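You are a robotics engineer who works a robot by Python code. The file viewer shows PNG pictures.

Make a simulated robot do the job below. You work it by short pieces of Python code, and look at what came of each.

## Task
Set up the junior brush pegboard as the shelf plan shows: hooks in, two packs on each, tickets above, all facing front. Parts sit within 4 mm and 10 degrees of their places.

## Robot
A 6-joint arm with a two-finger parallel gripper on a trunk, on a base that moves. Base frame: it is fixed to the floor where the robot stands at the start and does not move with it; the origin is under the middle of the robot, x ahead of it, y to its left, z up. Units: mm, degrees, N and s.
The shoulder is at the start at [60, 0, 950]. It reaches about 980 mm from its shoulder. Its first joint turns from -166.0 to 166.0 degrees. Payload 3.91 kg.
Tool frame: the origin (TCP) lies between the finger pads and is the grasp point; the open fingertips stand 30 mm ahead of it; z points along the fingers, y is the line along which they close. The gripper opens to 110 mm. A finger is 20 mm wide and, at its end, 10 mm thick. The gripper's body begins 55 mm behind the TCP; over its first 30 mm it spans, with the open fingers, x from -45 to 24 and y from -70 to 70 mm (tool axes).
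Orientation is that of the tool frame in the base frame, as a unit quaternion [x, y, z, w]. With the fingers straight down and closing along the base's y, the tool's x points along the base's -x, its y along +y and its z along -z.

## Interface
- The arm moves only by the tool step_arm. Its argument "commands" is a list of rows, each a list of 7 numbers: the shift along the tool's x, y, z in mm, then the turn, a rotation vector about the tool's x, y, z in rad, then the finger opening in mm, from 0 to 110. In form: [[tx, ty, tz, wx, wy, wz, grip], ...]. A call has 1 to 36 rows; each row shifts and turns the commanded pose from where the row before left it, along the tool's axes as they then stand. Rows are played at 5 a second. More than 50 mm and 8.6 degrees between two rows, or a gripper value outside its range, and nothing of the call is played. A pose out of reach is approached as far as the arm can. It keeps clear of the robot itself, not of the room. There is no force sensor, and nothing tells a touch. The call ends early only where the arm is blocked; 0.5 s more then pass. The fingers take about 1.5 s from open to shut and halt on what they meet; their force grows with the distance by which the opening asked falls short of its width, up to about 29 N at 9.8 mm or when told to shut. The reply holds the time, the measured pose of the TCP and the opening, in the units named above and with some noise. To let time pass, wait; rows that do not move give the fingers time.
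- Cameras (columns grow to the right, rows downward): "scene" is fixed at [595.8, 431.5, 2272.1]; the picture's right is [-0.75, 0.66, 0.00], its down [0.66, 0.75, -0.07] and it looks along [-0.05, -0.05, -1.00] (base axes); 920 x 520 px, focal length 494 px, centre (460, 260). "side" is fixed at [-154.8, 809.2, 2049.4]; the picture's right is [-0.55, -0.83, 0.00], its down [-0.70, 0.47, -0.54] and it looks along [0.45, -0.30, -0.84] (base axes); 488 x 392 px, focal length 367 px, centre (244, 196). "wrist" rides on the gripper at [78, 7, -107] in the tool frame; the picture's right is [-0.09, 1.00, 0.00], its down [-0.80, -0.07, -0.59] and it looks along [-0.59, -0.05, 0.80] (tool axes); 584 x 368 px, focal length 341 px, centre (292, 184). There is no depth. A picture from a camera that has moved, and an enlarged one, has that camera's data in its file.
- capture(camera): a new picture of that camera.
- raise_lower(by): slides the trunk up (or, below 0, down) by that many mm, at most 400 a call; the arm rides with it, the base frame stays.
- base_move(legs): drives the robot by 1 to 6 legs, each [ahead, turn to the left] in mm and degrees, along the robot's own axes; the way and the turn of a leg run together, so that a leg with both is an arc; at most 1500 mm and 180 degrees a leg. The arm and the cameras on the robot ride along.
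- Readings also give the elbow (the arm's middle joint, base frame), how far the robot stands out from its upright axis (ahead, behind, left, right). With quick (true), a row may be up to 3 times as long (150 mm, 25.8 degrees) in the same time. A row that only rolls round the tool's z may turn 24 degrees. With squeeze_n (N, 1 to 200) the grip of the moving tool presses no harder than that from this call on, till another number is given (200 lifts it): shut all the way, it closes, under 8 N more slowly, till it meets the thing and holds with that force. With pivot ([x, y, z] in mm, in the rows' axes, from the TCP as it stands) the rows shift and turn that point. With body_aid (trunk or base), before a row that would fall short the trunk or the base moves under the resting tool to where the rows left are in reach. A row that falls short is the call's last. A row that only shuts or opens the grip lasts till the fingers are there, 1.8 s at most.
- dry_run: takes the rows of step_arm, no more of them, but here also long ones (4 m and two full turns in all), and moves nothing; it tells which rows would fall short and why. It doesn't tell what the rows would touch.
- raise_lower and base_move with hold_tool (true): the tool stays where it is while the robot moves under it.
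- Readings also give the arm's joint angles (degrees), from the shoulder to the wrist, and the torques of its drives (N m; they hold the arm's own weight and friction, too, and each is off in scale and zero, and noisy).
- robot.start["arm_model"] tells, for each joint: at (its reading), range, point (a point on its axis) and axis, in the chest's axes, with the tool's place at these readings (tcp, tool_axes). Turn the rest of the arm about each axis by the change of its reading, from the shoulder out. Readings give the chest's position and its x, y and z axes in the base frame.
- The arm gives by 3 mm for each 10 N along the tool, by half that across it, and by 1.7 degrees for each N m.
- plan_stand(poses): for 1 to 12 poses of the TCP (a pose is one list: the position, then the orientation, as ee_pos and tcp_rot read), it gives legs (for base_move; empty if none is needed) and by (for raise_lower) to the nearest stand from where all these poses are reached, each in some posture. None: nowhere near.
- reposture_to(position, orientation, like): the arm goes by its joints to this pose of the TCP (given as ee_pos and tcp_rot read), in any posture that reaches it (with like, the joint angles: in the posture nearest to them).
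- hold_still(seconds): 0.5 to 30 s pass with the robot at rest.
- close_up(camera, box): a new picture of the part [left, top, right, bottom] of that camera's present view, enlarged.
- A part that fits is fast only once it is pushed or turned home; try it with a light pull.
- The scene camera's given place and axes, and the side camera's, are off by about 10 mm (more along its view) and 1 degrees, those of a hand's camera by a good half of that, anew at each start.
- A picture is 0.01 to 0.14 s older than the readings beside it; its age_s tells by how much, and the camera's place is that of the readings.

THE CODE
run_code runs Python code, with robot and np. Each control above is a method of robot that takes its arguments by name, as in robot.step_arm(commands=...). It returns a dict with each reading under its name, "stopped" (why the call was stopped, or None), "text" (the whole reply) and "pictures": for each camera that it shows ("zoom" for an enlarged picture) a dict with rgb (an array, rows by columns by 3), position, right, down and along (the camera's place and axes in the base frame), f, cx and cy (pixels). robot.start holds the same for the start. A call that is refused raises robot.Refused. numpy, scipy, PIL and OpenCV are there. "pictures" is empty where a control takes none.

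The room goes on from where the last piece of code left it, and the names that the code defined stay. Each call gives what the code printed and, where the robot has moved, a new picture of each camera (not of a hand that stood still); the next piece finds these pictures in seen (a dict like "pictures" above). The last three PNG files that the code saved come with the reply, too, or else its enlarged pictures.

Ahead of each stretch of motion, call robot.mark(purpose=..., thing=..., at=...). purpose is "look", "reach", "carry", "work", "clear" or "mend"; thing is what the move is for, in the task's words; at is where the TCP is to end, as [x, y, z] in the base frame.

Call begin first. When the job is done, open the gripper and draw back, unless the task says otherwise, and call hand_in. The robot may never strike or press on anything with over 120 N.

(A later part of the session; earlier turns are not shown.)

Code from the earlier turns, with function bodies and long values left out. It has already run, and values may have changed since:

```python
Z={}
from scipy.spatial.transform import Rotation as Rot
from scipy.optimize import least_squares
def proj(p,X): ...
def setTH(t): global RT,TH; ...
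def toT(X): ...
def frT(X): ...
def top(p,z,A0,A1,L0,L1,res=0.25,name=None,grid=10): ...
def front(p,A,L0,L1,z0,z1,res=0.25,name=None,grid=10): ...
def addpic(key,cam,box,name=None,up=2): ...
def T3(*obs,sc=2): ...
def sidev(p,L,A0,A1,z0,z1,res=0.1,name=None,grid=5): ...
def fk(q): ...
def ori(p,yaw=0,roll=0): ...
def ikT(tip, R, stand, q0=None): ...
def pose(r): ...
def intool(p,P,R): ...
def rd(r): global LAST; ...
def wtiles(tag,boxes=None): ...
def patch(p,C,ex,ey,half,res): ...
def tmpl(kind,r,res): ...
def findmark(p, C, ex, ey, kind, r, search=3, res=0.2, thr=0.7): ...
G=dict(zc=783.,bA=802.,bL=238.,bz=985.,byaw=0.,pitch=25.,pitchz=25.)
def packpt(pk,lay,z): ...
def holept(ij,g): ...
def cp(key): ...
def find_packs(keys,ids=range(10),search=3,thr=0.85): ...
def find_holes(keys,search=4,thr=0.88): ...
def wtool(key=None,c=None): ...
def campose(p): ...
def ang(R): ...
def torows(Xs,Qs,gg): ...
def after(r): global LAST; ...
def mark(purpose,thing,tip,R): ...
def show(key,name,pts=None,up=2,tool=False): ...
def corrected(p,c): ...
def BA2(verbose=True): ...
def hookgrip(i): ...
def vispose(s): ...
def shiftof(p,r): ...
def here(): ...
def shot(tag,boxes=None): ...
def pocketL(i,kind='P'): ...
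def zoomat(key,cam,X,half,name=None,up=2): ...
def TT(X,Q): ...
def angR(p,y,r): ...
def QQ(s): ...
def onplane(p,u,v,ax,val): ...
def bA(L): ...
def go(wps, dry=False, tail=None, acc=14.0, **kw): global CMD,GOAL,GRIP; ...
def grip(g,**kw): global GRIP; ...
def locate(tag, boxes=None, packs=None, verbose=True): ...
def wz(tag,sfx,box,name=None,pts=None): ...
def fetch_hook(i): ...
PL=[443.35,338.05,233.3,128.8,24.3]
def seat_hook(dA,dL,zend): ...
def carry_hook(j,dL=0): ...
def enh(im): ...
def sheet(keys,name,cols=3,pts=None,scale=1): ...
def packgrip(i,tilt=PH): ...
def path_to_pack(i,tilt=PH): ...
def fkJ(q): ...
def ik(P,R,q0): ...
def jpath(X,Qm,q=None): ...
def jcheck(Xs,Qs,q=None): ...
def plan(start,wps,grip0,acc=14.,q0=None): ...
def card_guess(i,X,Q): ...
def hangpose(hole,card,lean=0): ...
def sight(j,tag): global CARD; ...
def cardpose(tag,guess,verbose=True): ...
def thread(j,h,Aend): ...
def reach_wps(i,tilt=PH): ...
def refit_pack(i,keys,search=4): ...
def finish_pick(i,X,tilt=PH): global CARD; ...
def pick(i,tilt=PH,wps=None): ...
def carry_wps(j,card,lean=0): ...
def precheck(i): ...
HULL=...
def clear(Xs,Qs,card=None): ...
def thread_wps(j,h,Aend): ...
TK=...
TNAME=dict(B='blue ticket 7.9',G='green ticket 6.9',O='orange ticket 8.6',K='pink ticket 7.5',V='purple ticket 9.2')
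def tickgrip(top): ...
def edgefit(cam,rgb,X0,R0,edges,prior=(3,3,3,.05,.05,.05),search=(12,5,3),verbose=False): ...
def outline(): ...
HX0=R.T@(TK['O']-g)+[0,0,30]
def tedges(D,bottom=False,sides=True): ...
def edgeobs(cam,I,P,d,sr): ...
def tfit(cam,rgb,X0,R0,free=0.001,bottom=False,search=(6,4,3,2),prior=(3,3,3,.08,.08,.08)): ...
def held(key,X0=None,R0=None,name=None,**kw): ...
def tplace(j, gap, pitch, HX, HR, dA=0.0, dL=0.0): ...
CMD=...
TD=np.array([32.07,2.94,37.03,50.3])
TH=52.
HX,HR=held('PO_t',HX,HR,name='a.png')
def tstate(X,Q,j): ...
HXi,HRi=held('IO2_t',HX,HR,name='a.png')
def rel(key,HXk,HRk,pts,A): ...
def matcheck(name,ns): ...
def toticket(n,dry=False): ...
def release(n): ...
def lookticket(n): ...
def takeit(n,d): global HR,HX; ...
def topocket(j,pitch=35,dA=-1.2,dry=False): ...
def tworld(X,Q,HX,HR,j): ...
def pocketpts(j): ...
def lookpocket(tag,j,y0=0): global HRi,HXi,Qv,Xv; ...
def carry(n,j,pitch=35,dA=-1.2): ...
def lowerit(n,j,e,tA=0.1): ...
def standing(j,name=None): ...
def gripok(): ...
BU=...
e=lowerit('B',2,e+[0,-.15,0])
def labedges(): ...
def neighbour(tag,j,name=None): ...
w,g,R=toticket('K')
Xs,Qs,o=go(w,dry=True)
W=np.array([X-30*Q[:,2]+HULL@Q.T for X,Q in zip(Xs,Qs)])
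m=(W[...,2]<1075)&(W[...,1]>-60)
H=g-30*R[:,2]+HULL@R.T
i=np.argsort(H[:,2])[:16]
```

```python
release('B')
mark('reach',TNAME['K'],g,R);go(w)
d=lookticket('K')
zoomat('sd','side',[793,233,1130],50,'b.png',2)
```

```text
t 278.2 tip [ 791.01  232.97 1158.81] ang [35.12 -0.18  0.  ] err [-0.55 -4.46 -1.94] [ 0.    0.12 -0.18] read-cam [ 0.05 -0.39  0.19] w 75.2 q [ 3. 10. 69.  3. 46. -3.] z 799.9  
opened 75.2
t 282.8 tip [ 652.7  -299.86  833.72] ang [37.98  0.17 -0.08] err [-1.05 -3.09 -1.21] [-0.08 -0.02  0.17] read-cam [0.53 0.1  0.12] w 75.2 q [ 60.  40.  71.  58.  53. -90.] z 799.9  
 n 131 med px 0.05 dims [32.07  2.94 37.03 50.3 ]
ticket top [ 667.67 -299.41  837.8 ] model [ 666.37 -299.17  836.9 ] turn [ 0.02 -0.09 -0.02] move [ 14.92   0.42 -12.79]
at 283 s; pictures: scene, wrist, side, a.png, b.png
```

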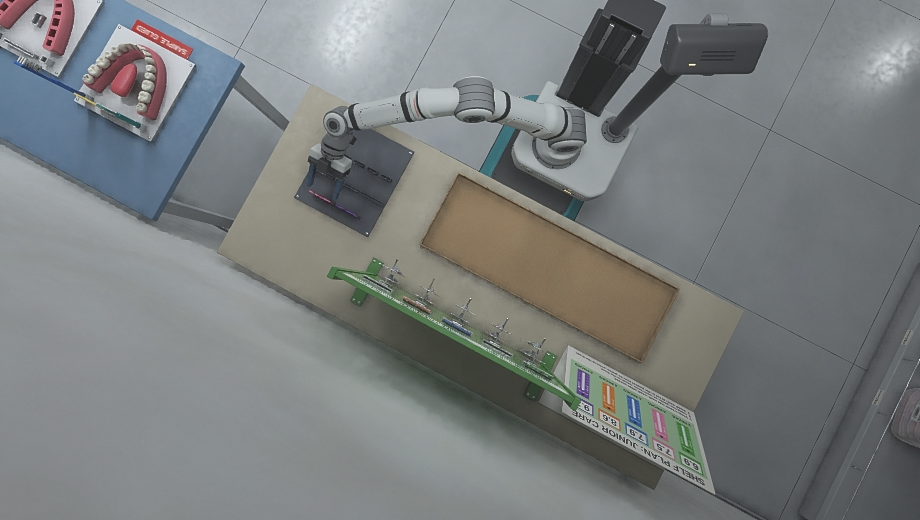

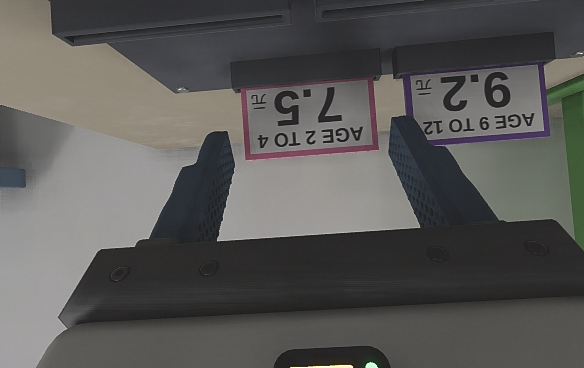

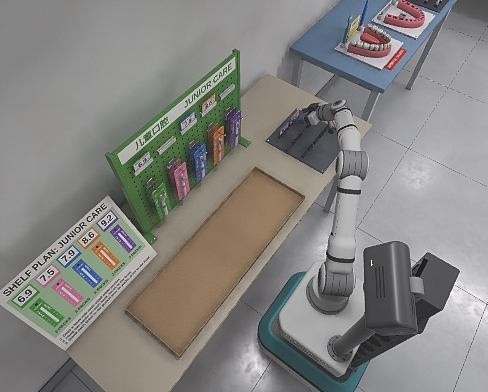

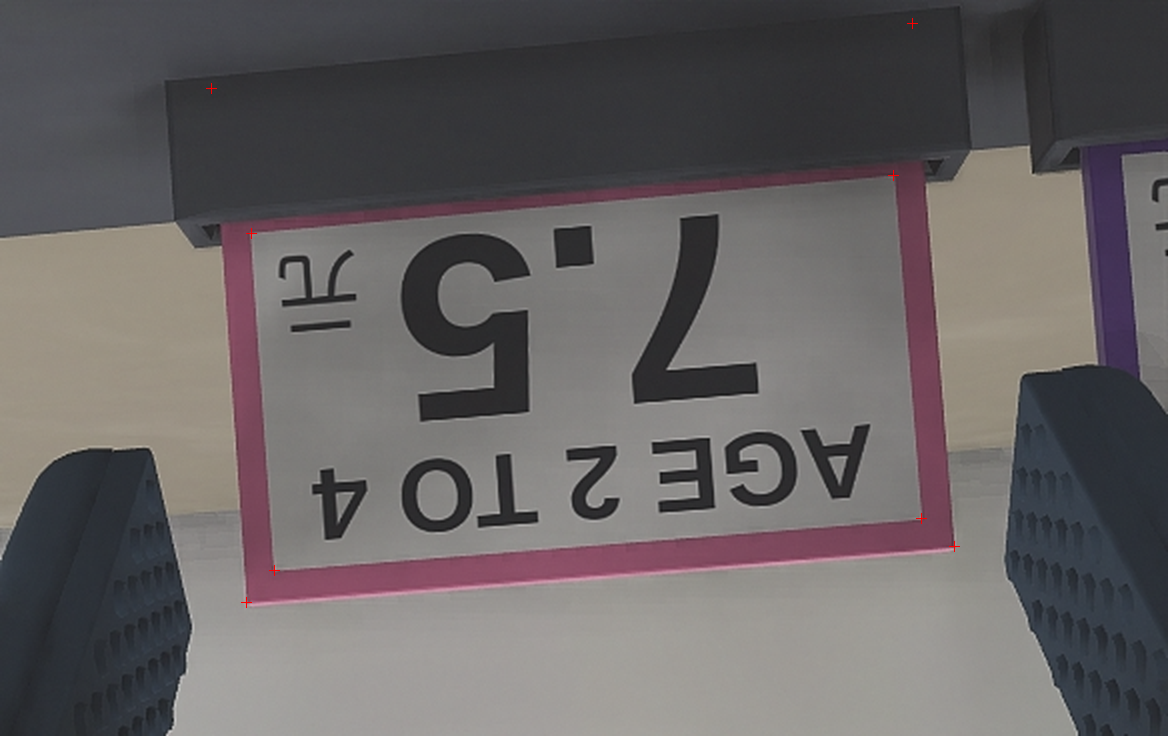

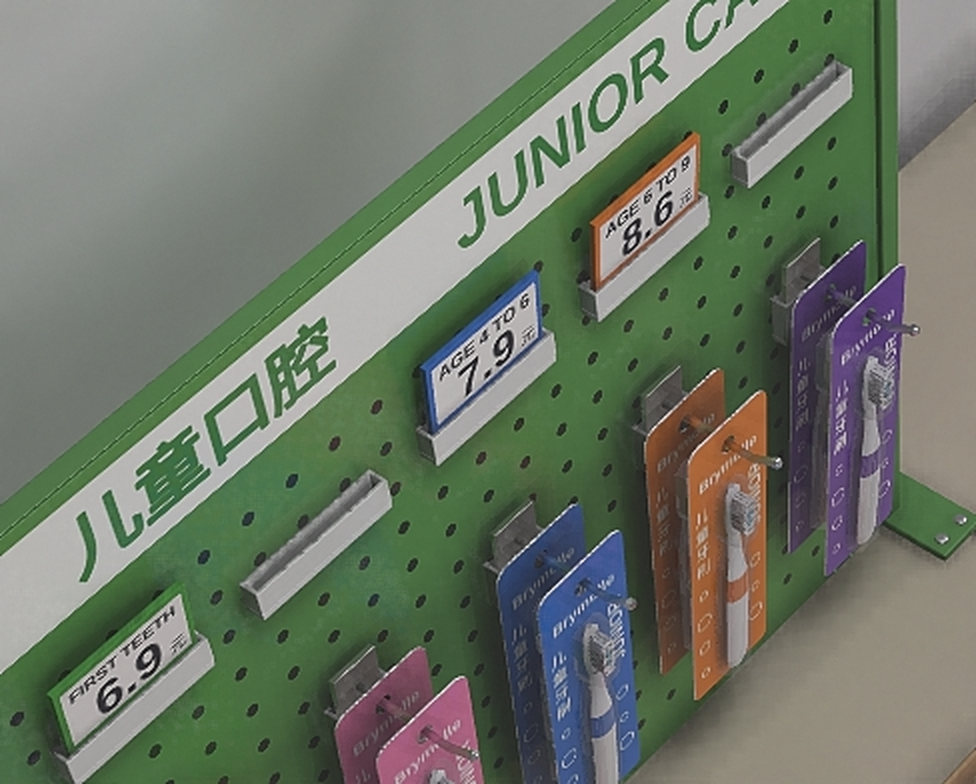

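```python
def topocket(j,pitch=35,dA=-1.2,dry=False):
    p,R=tplace(j,5.5,pitch,HX,HR,dA=dA,dL=.3);c=CMD[0];p=p-BU
    w=[dict(p=c+[0,0,22],R=CMD[1],v=14,b=3),dict(p=c+[-20,0,110],R=CMD[1],b=60),dict(p=p+[-120,-35,8],R=R,b=80),dict(p=p+[-18,0,2],R=R,b=12,v=30),dict(p=p,R=R,v=12)]
    Xs,Qs,o=go(w,dry=True);W=np.array([X-30*Q[:,2]+HULL@Q.T for X,Q in zip(Xs,Qs)]);m=(W[...,2]<1100)&(W[...,1]>-60)
    print('max A low',W[...,0][m].max());assert W[...,0][m].max()<700
    return w
takeit('K',d+[0,-.1,0])
ok,dv=gripok();print(ok,dv)
if ok:
    BU=np.array([-1.2,-4.0,-1.3])
    e=carry('K',1,35 if dv[0]>.2 else 34.5,-1.3)
```

```text
t 283.7 tip [ 668.28 -300.3   820.37] ang [38.03 -0.03 -0.  ] err [-0.7  -3.76 -1.76] [-0.    0.03 -0.03] read-cam [ 0.27 -0.39 -0.03] w 75.2 q [ 58.  42.  70.  58.  52. -90.] z 799.9  
t 284.5 tip [ 668.43 -300.07  820.26] ang [38.01 -0.    0.01] err [-0.55 -3.53 -1.87] [ 0.01  0.01 -0.  ] read-cam [ 0.32 -0.37 -0.02] w 69.0 q [ 58.  42.  70.  58.  52. -90.] z 799.9  
 n 131 med px 0.05 dims [32.07  2.94 37.03 50.3 ]
GK_0 top rel. nominal (A,L,z at pitch 38) [ 0.35 -0.2   0.37] turn [ 0.17 -0.02 -0.08]
top in table [ 667.93 -300.27  837.51]
True [ 0.35 -0.2   0.37]
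joints min [-10.  -8.  63. -12.  42. -89.   0.] max [59. 42. 96. 58. 58. 14.  0.] step [ 6.  5.  6.  8.  3. 10.  0.] end [-10.  13.  63. -11.  51.  13.   0.] rows 25
every row is in reach
max A low 668.4469122761408
t 290.1 tip [ 791.19  336.88 1175.97] ang [35.48 -0.03  0.04] err [ 0.08 -5.53 -1.98] [ 0.04  0.48 -0.03] read-cam [-0.02  0.11 -0.22] w 69.0 q [-10.  12.  63. -11.  51.  13.] z 799.9  
PK marks 3 rms 0.05 shift [-0.76 -0.05 -0.56  0.   -0.    0.  ] tip [ 790.58  336.15 1175.85] [35.48 -0.03  0.05] minus cmd [-0.52 -6.26 -2.1 ]
 n 128 med px 0.07 dims [32.07  2.94 37.03 50.3 ]
PK_t top rel. nominal (A,L,z at pitch 38) [ 0.31 -0.12  0.28] turn [ 0.09 -0.34 -0.42]
bottom, mouth level, top rel. slot floor centre
 [[-0.66 -2.23 17.11]
 [-1.31 -2.26 30.09]
 [-3.26 -2.35 69.05]] turn [ 0.14 -2.86 -0.46] finger to board 2.657676310522561
at 290 s; pictures: scene, wrist, side, a.png, b.png
```

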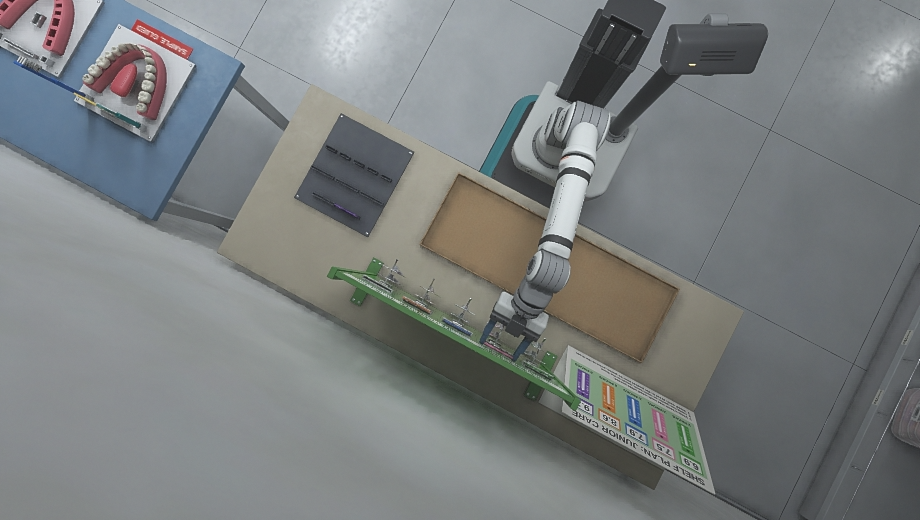

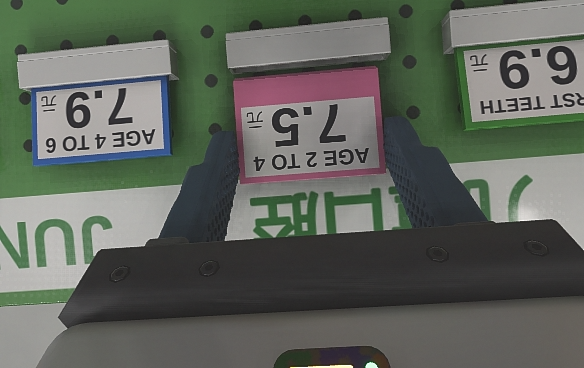

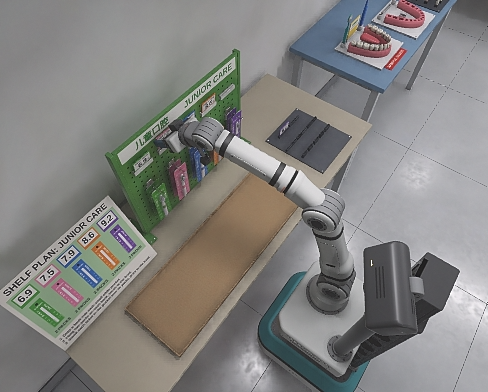

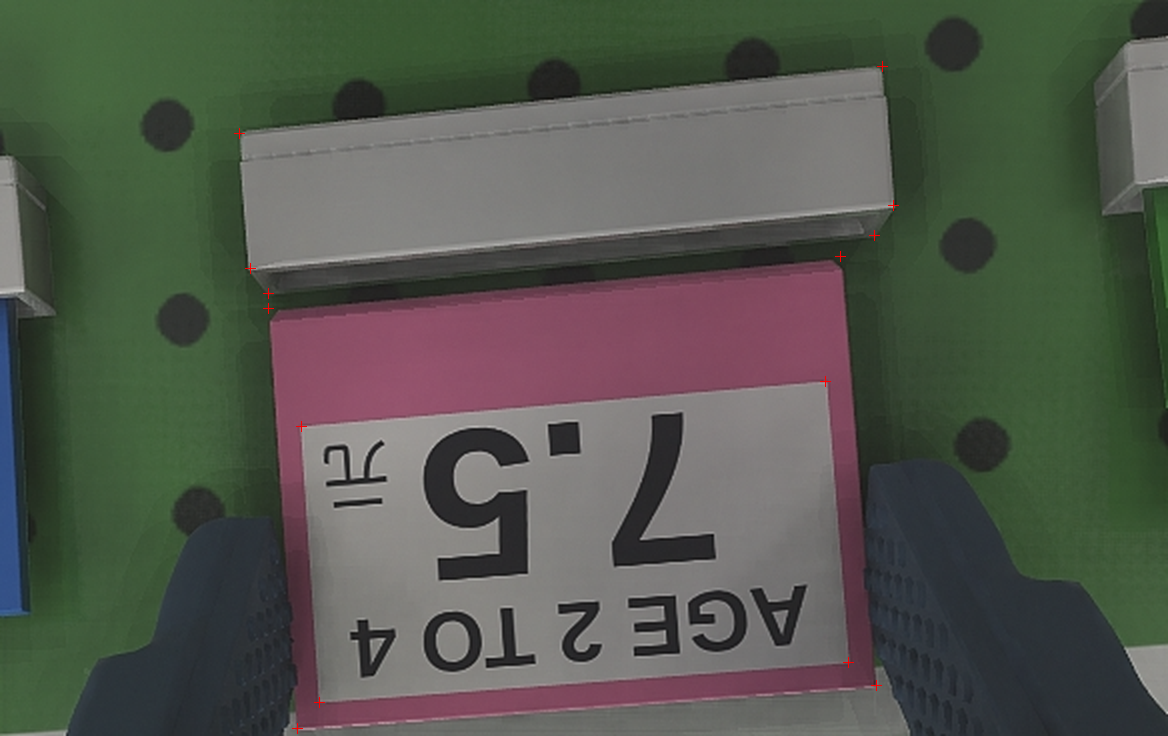

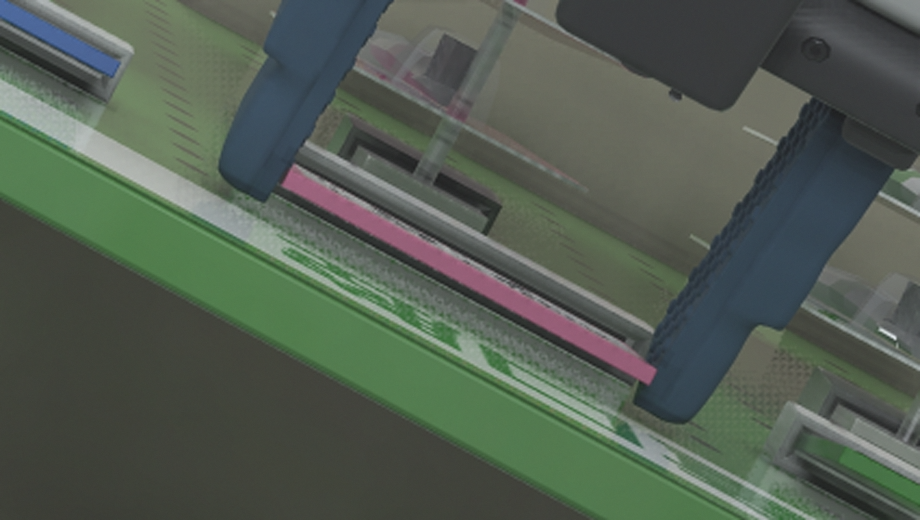

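```python
neighbour('PK',2)
e=lowerit('K',1,e+[0,-.1,0],tA=-.1)
matcheck('c.png','V')
```

```text
n 110 med px 0.043867936633053
ticket 2 top [-4.35 -0.03 -0.17] middle [-2.24 -0.02 -0.08] bottom [-0.12 -0.01  0.  ] turn [ 0.02 -4.67 -0.  ]
t 291.1 tip [ 791.09  338.74 1159.23] ang [34.66  0.13 -0.06] err [-0.58 -5.18 -0.61] [-0.06 -0.34  0.13] read-cam [ 0.4  -0.53 -0.5 ] w 69.0 q [-10.  11.  68. -12.  47.  14.] z 799.9  
[[0.57, -16.22, -0.16, -8.93, -0.18, -0.98, 0.05], [0.67, -15.32, 0.02, -7.76, -0.15, -0.05, 0.09]]
IK marks 5 rms 0.21 shift [-0.32 -0.31 -0.83  0.01 -0.02  0.02] tip [ 790.25  338.45 1158.85] [34.67  0.11 -0.04] minus cmd [-1.42 -5.47 -0.98]
 n 131 med px 0.13 dims [32.07  2.94 37.03 50.3 ]
IK_t top rel. nominal (A,L,z at pitch 38) [ 0.48 -0.14  0.35] turn [ 0.11  0.24 -0.36]
bottom, mouth level, top rel. slot floor centre
 [[-0.86  0.03  0.18]
 [-1.56  0.02 13.16]
 [-3.66 -0.03 52.11]] turn [ 0.08 -3.09 -0.24] finger to board 3.1086254429573046
at 291 s; pictures: scene, wrist, side, a.png, b.png, c.png
```

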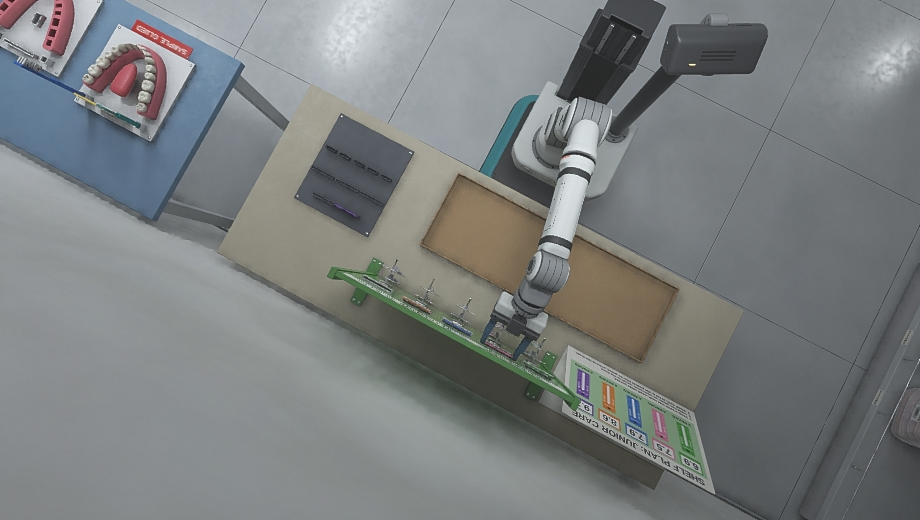

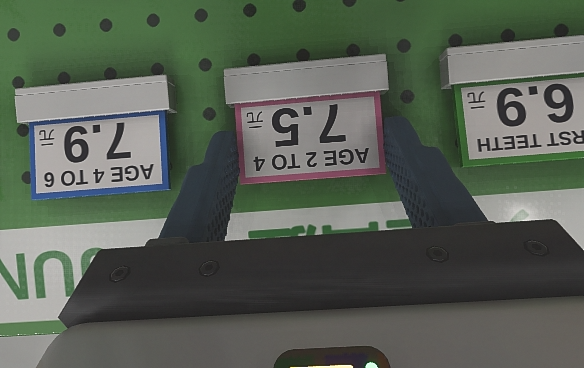

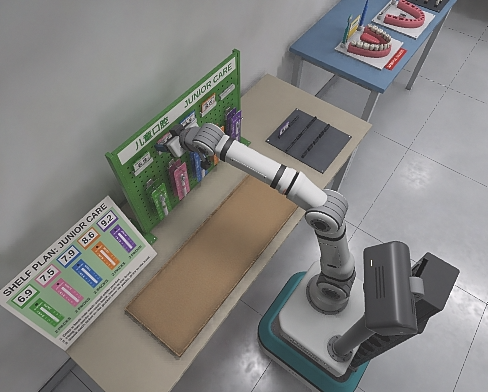

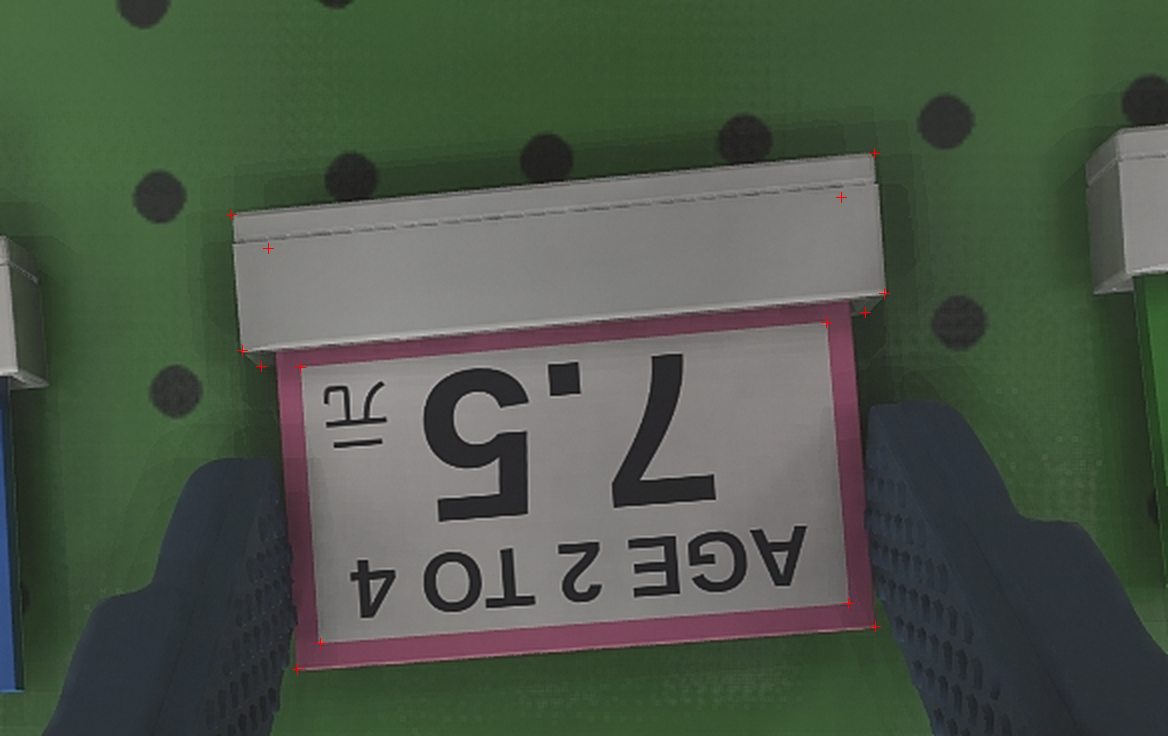

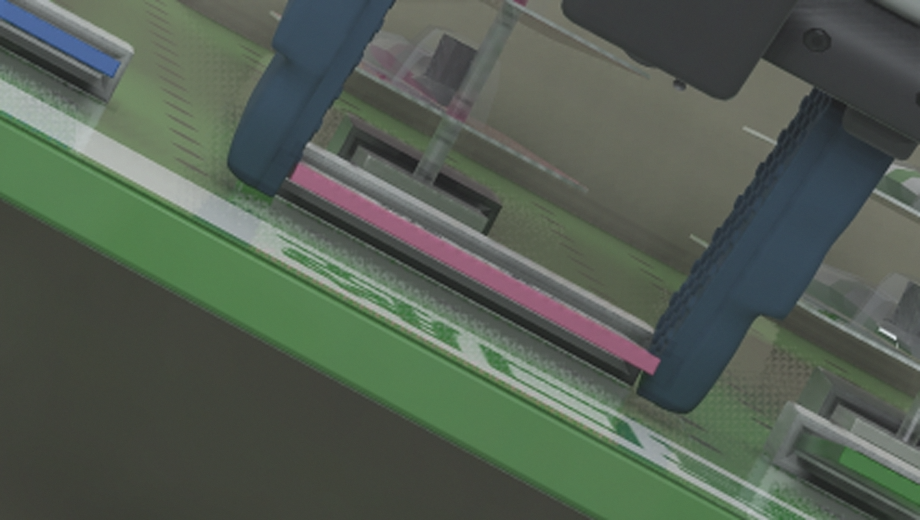

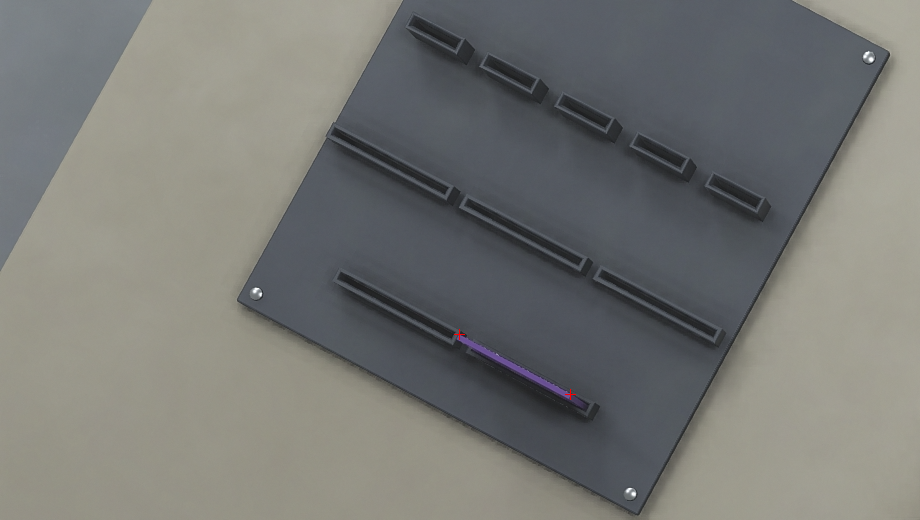

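```python
BT=np.array([-2.0,-2.6,-2.0])
w,g,R=toticket('V');Xs,Qs,o=go(w,dry=True)
W=np.array([X-30*Q[:,2]+HULL@Q.T for X,Q in zip(Xs,Qs)]);m=(W[...,2]<1075)&(W[...,1]>-60);print('max A low',W[...,0][m].max(),'min z',W[...,2].min())
assert W[...,0][m].max()<700
release('K')
mark('reach',TNAME['V'],g,R);go(w)
d=lookticket('V')
zoomat('sd','side',[793,300,1130],50,'b.png',2)
```

```text
joints min [-11.  -9.  67. -13.  35. -96.   0.] max [ 57.  30. 106.  64.  50.  15.   0.] step [ 6.  6.  7.  9.  3. 11.  0.] end [ 55.  30.  89.  64.  45. -96.   0.] rows 22
every row is in reach
max A low 661.2910300876798 min z 823.4336019822002
t 291.6 tip [ 789.12  339.11 1157.33] ang [35.05  0.12 -0.2 ] err [-2.56 -4.81 -2.51] [-0.2   0.05  0.12] read-cam [-0.22  0.16 -0.4 ] w 75.3 q [-10.  11.  68. -12.  47.  14.] z 799.8  
opened 75.3
t 296.5 tip [ 651.99 -212.63  831.68] ang [38.1   0.01 -0.02] err [-1.64 -1.84 -3.05] [-0.02  0.1   0.01] read-cam [ 0.39 -0.29  0.16] w 75.3 q [ 55.  30.  89.  64.  45. -96.] z 799.9  
 n 123 med px 0.17 dims [32.07  2.94 37.03 50.3 ]
ticket top [ 656.28 -213.85  838.43] model [ 666.55 -213.39  836.9 ] turn [ 0.11 -8.45  0.21] move [  4.21  -1.23 -10.13]
at 296 s; pictures: scene, wrist, side, a.png, b.png
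```

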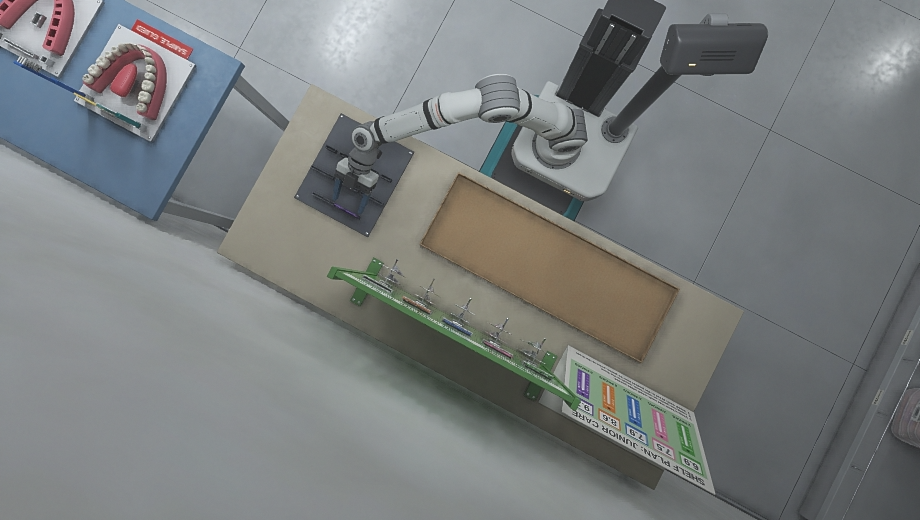

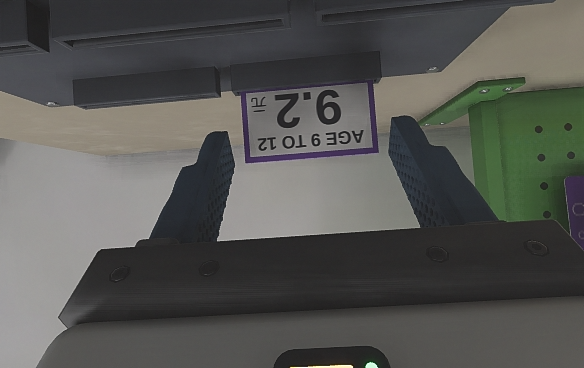

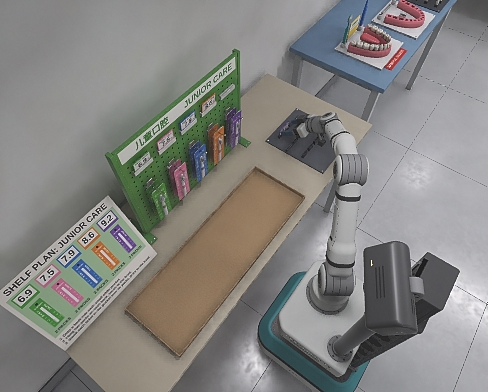

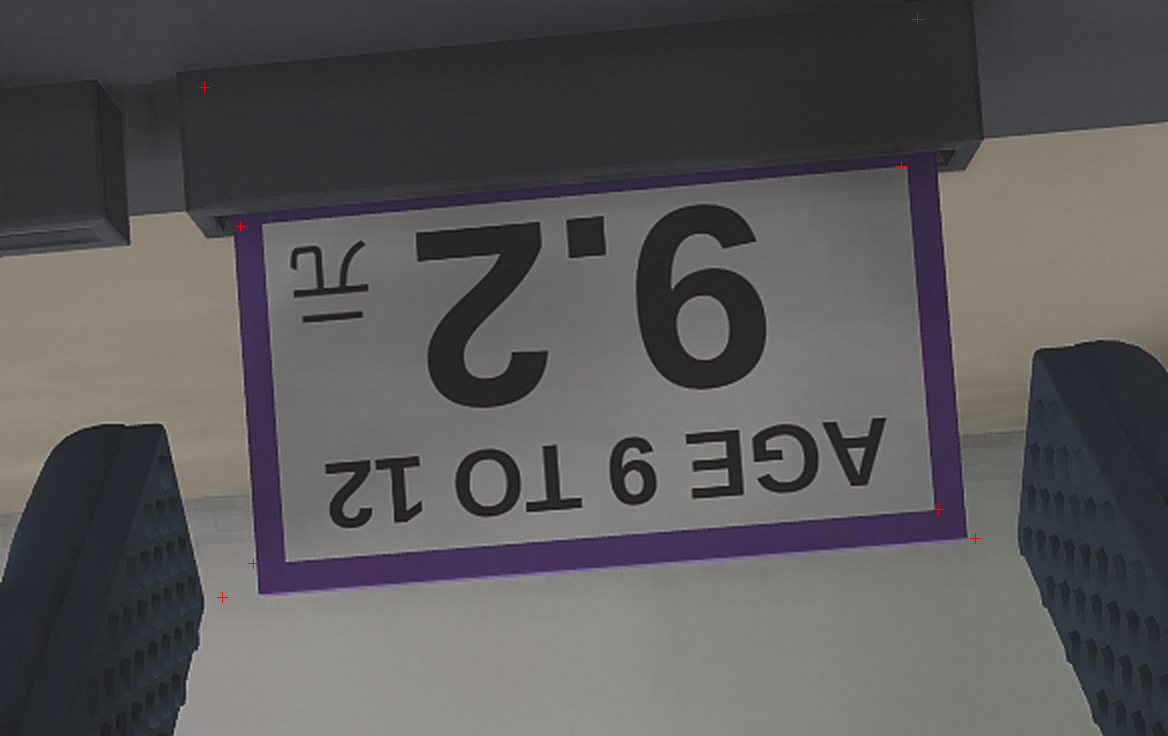

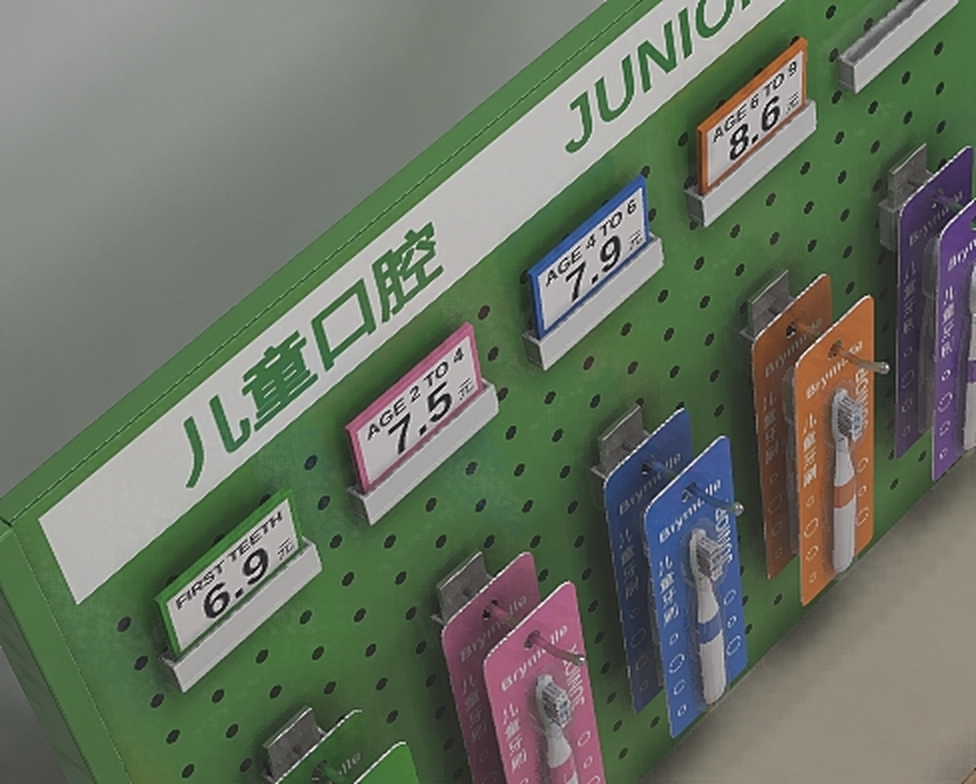

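```python
X,Q=here();k='TV_0'
X0=Q.T@(TK['V']+[.5,.3,.3]-X)+[0,0,30]
a,b=edgefit(wtool(k),Z[k]['rgb'],X0,Q.T,labedges(),search=(6,4,3,2),verbose=True)
a,b=tfit(wtool(k),Z[k]['rgb'],a,b,search=(3,2));show(k,'a.png',a+outline()@b.T,tool=True)
d=Q@(a-HX0)-[.9,0,0];print('ticket top',X+Q@(a-[0,0,30]),'model',TK['V'],'turn',np.degrees(Rot.from_matrix(Q@b).as_rotvec()),'move',d)
```

```text
n 110 med px 0.03958143128184928
 n 131 med px 0.07 dims [32.07  2.94 37.03 50.3 ]
ticket top [ 666.79 -212.37  837.29] model [ 666.55 -213.39  836.9 ] turn [ 0.01  0.06 -0.21] move [ 14.72   0.26 -11.28]
at 296 s; pictures: a.png
```

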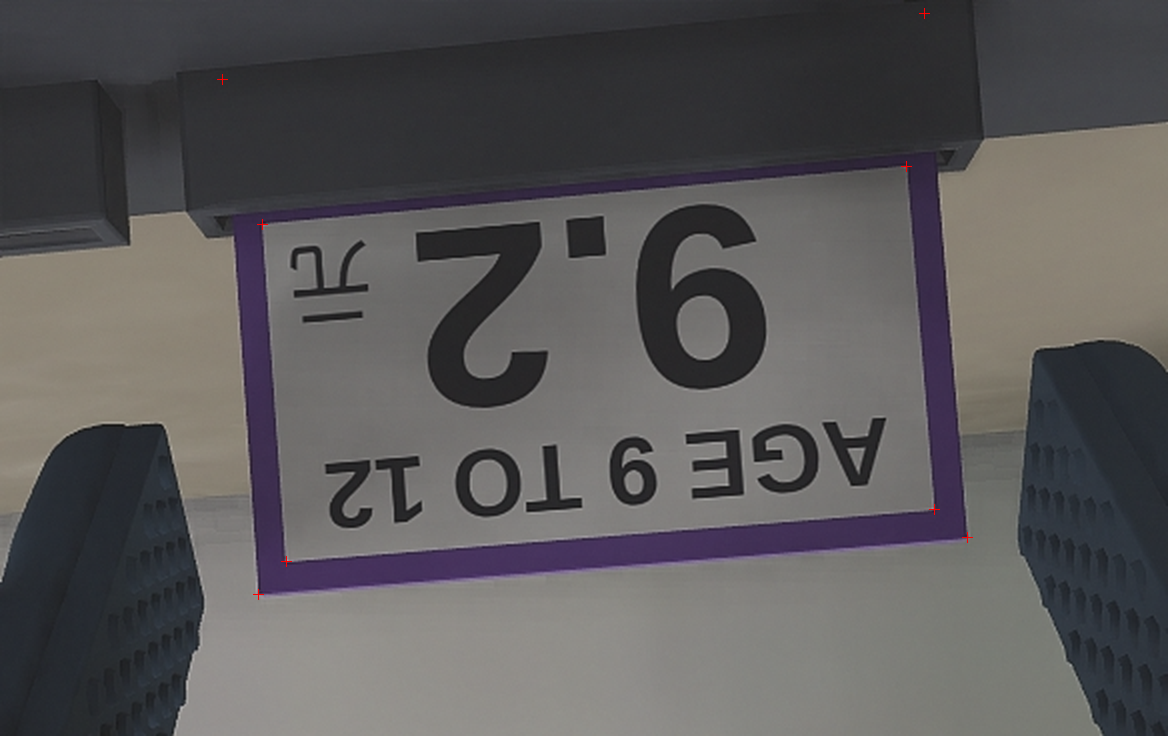

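```python
takeit('V',d+[-.3,.3,0])
ok,dv=gripok();print(ok,dv)
if ok:
    BU=np.array([-2.0,-3.3,-2.1])
    e=carry('V',4,35 if dv[0]>.2 else 34.5,-1.3)
```

```text
t 297.3 tip [ 667.8  -213.3   820.35] ang [38.15  0.    0.04] err [-0.55 -2.9  -3.11] [0.04 0.15 0.  ] read-cam [-0.31  0.09  0.2 ] w 75.3 q [ 54.  32.  88.  65.  44. -96.] z 799.9  
t 298.2 tip [ 667.57 -212.9   820.44] ang [38.13  0.    0.03] err [-0.78 -2.5  -3.02] [0.03 0.13 0.  ] read-cam [-0.4   0.13  0.14] w 69.0 q [ 54.  32.  88.  65.  44. -96.] z 799.9  
 n 131 med px 0.05 dims [32.07  2.94 37.03 50.3 ]
GV_0 top rel. nominal (A,L,z at pitch 38) [ 0.5  -0.17 -0.03] turn [ 0.08 -0.05 -0.12]
top in table [ 667.26 -213.08  837.29]
True [ 0.5  -0.17 -0.03]
joints min [ 27.   8.  50.  25.  44. -96.   0.] max [ 55.  32.  88.  65.  59. -29.   0.] step [4. 3. 5. 3. 3. 6. 0.] end [ 27.  21.  50.  25.  59. -29.   0.] rows 17
every row is in reach
max A low 576.2458276767684
t 302.0 tip [ 790.03   24.55 1177.03] ang [35.27 -0.07  0.24] err [-1.08 -2.15 -2.11] [ 0.24  0.27 -0.07] read-cam [ 0.06  0.13 -0.58] w 69.0 q [ 27.  21.  51.  25.  59. -29.] z 799.9  
PV marks 1 rms 0.03 shift [-0.93 -1.24  0.12  0.   -0.   -0.  ] tip [ 790.13   23.72 1175.72] [35.27 -0.07  0.24] minus cmd [-0.98 -2.99 -3.42]
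 n 130 med px 0.07 dims [32.07  2.94 37.03 50.3 ]
PV_t top rel. nominal (A,L,z at pitch 38) [ 0.46 -0.15 -0.06] turn [ 0.06 -0.42 -0.14]
bottom, mouth level, top rel. slot floor centre
 [[-0.15  0.46 16.66]
 [-0.87  0.4  29.64]
 [-3.01  0.2  68.58]] turn [ 0.3  -3.15 -0.21] finger to board 2.5486693922090353
at 302 s; pictures: scene, wrist, side, a.png, b.png
```

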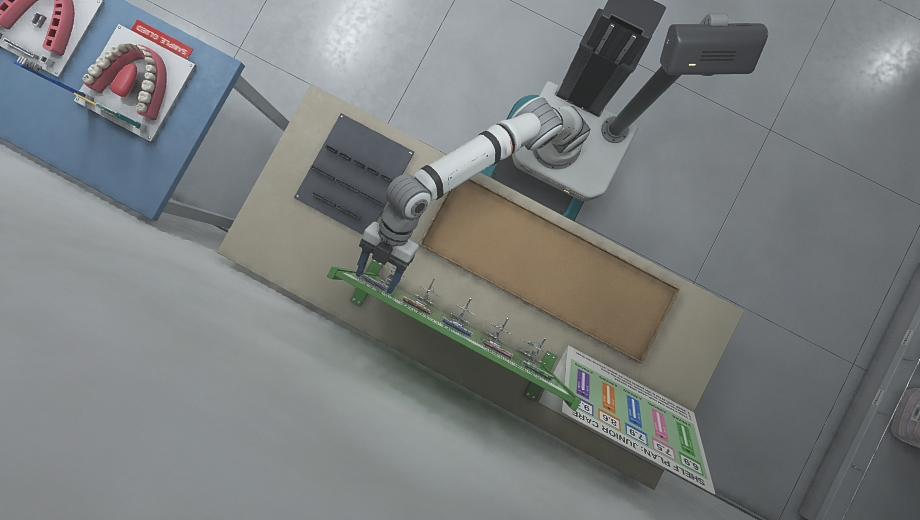

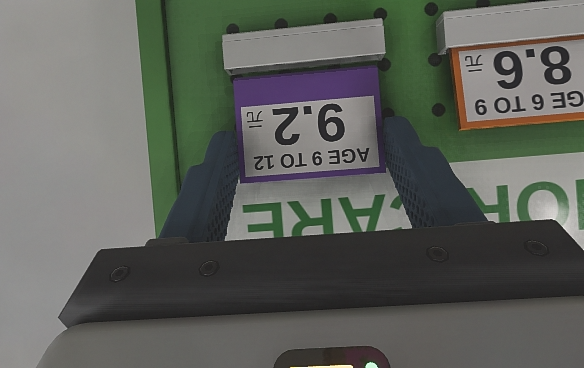

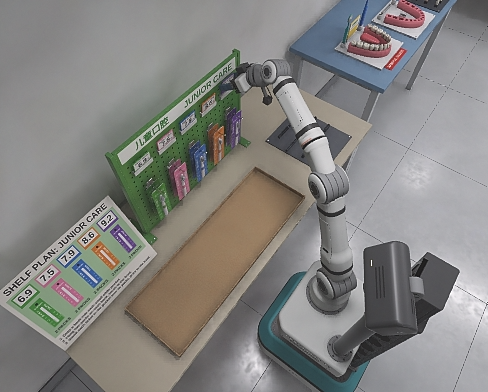

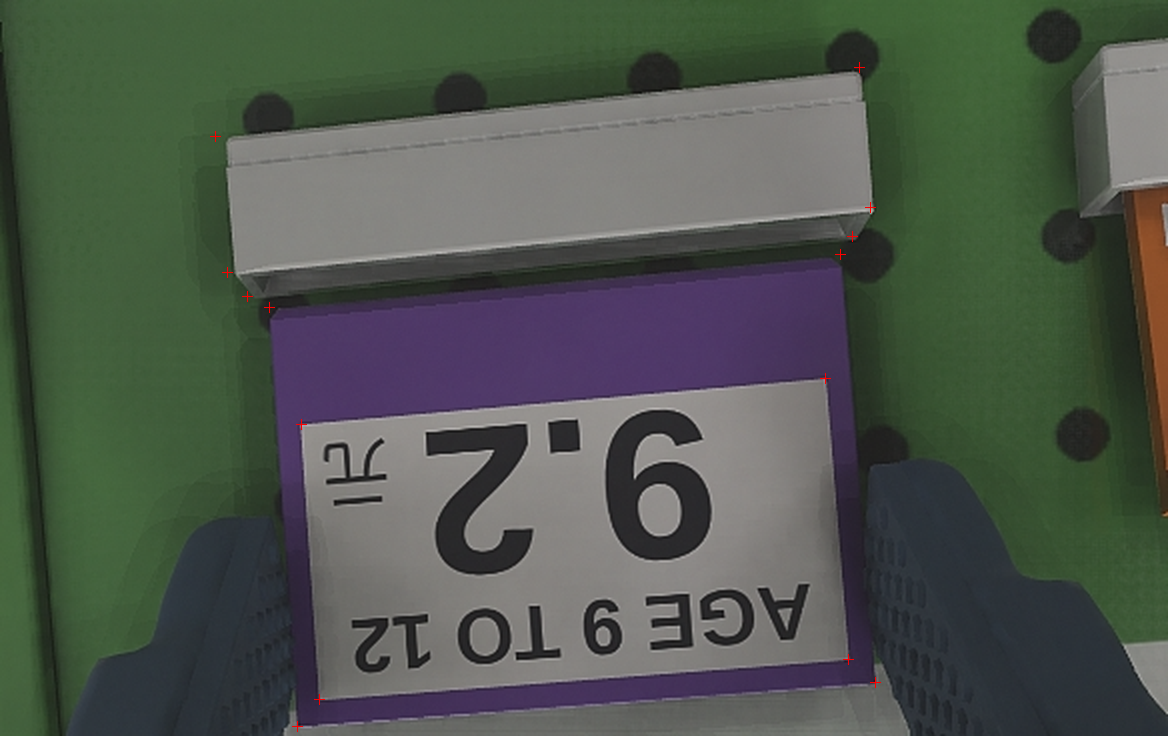

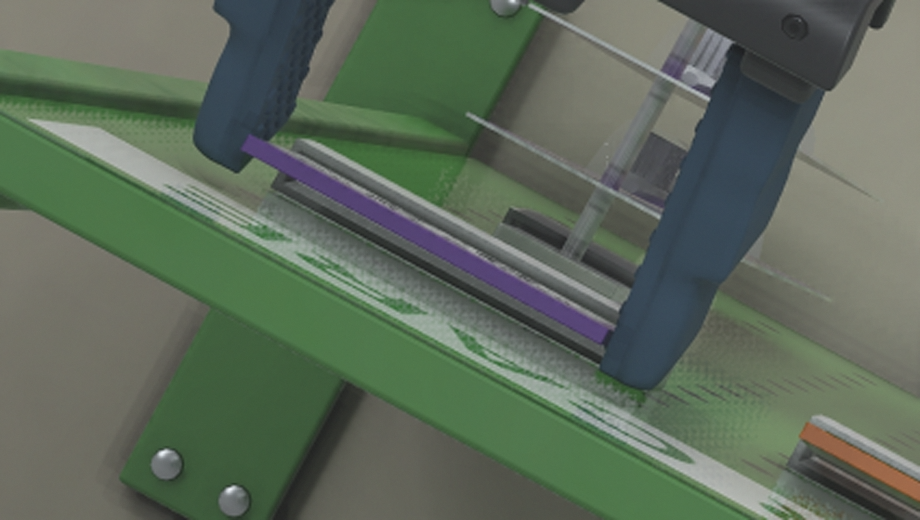

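```python
k='PV_t';P=frT(pocketpts(4));uv=np.array([(235,274),(256,296),(226.5,137),(872,209),(854,237),(861.5,72)])/2
c=cp(k)
def f(x):
    q=dict(c);q['position']=c['position']+frT(x);return (proj(q,P)-uv).ravel()
s=least_squares(f,np.zeros(3));print(s.x,s.fun)
e=tworld(Xv+s.x,Qv,HXi,HRi,4)
for u,v in[(1053,35),(1082,433)]:
    q=dict(c);q['position']=c['position']+frT(s.x);H=onplane(q,u/2,v/2,0,bA(88));print(H,(H[1]-G['bL'])/25,(H[2]-G['bz'])/25)
```

```text
[-1.99 -0.65  0.49] [ 0.75 -0.63 -0.06  0.45 -0.66  0.82 -0.15 -0.14  0.26  0.12 -0.14 -0.57]
bottom, mouth level, top rel. slot floor centre
 [[-2.14 -0.19 17.15]
 [-2.85 -0.26 30.13]
 [-5.   -0.46 69.07]] turn [ 0.3  -3.15 -0.21] finger to board 4.534791715320921
[ 798.58   88.34 1113.97] -5.999267607623435 4.999623577690199
[ 798.58   88.32 1163.96] -6.000232973731467 6.999281005958992
at 302 s; pictures: none, as the robot has not moved
```

```python
e=lowerit('V',4,e,tA=-.2)
```

```text
t 303.0 tip [ 791.99   22.77 1160.05] ang [35.4  -0.13  0.19] err [-1.06 -4.06 -0.94] [ 0.19  0.4  -0.13] read-cam [-0.   -0.43 -0.09] w 69.0 q [ 27.  20.  55.  26.  56. -31.] z 799.9  
[[0.75, -18.84, -0.26, -8.53, 0.55, -0.84, -0.01], [0.12, -18.5, -0.22, -9.26, 0.29, -0.7, 0.08]]
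IV marks 0 rms None shift [0. 0. 0. 0. 0. 0.] tip [ 791.99   22.77 1160.05] [35.4  -0.13  0.19] minus cmd [-1.06 -4.06 -0.94]
 n 131 med px 0.14 dims [32.07  2.94 37.03 50.3 ]
IV_t top rel. nominal (A,L,z at pitch 38) [ 0.62 -0.16 -0.01] turn [ 0.08  0.16 -0.1 ]
bottom, mouth level, top rel. slot floor centre
 [[ 1.26 -0.5   1.01]
 [ 0.71 -0.57 14.  ]
 [-0.95 -0.75 52.96]] turn [ 0.27 -2.44 -0.23] finger to board 0.6684351075124368
at 303 s; pictures: scene, wrist, side, a.png, b.png
```

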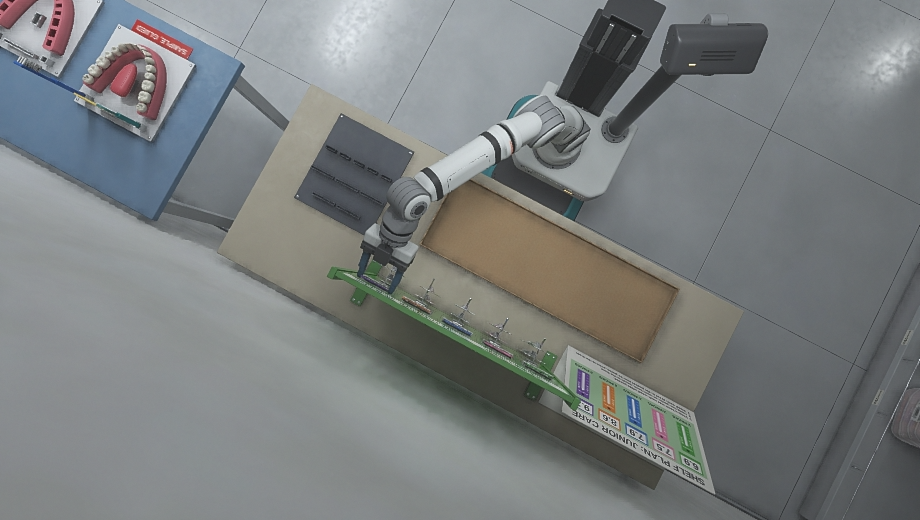

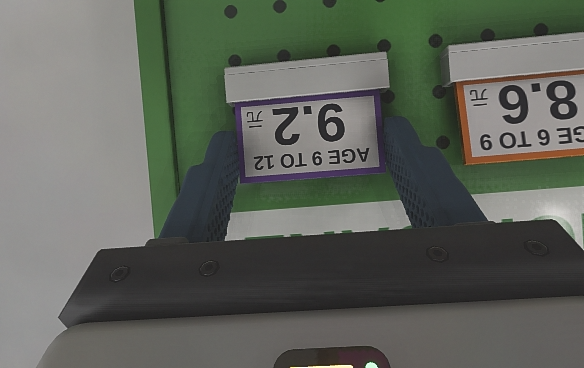

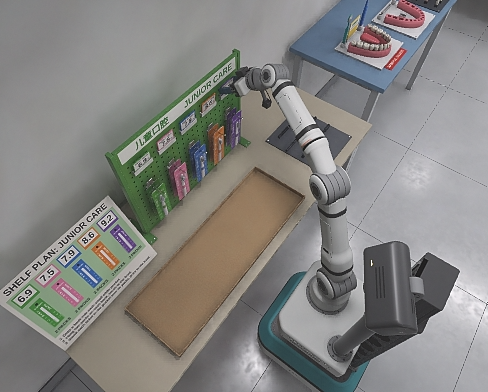

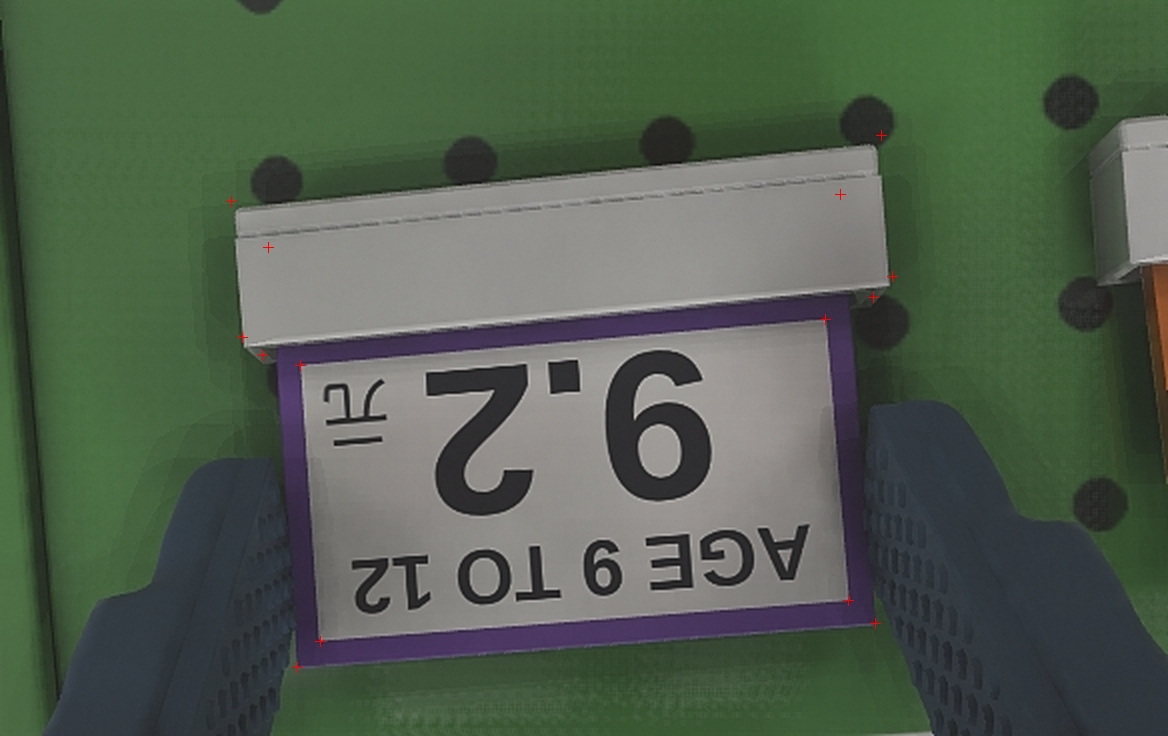

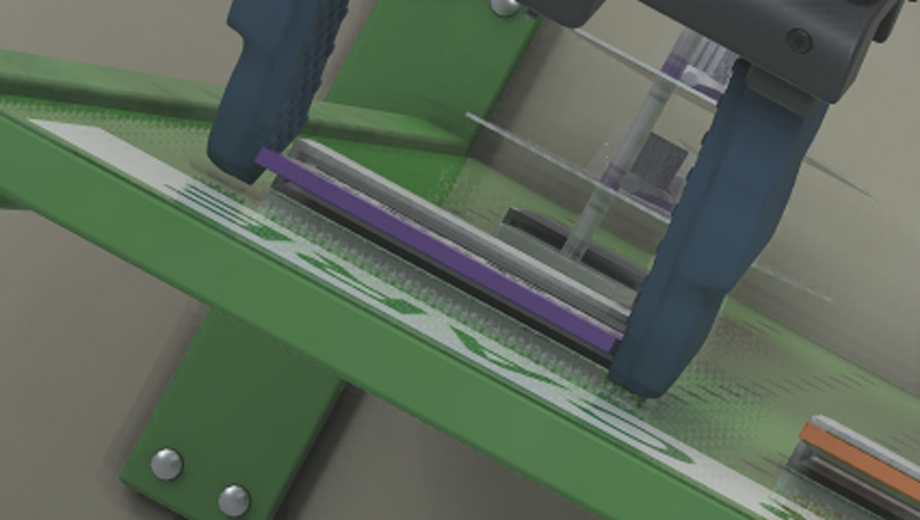

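```python
k='IV_t';P=frT(np.r_[pocketpts(4)[[0,2,3,5]],[holept((-6,5),G),holept((-6,7),G),holept((-9,5),G)]]);uv=np.array([(244,346),(235,210),(889,285),(877,145),(1071,102),(1101,504),(470,161)])/2
c=cp(k)
s=least_squares(f,np.zeros(3));print(s.x,s.fun)
e=tworld(Xv+s.x,Qv,HXi,HRi,4)
```

```text
[-1.46  0.13 -0.52] [ 0.41 -0.55 -0.72 -0.25 -0.28 -0.48  0.45 -0.14  0.06  0.19 -0.19  0.35  0.27  0.96]
bottom, mouth level, top rel. slot floor centre
 [[-0.19 -0.38  0.49]
 [-0.74 -0.44 13.48]
 [-2.4  -0.62 52.44]] turn [ 0.27 -2.44 -0.23] finger to board 2.1243794817190746
at 303 s; pictures: none, as the robot has not moved
```

```python
c=CMD[0].copy();end=c+[-190,0,0]
w=[dict(p=c+[-22,0,4],R=CMD[1],b=10,v=20),dict(p=end,R=CMD[1],g=100)]
mark('clear',TNAME['V'],end,CMD[1]);grip(75);go(w)
zoomat('sd','side',[780,233,1060],95,'a.png',2)
zoomat('sc3','scene',[770,233,1100],85,'b.png',2)
```

```text
t 303.8 tip [ 791.29   22.9  1159.74] ang [35.11 -0.09 -0.26] err [-1.76 -3.93 -1.25] [-0.26  0.11 -0.09] read-cam [ 0.91 -0.6   0.09] w 75.0 q [ 27.  20.  56.  26.  56. -31.] z 799.9  
t 305.8 tip [ 602.43   23.2  1159.39] ang [34.77 -0.14  0.04] err [-0.62 -3.63 -1.6 ] [ 0.04 -0.23 -0.14] read-cam [ 0.14 -0.04 -0.43] w 99.2 q [ 40.  -6.  87.  39.  57. -49.] z 799.9
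at 306 s; pictures: scene, wrist, side, a.png, b.png
```

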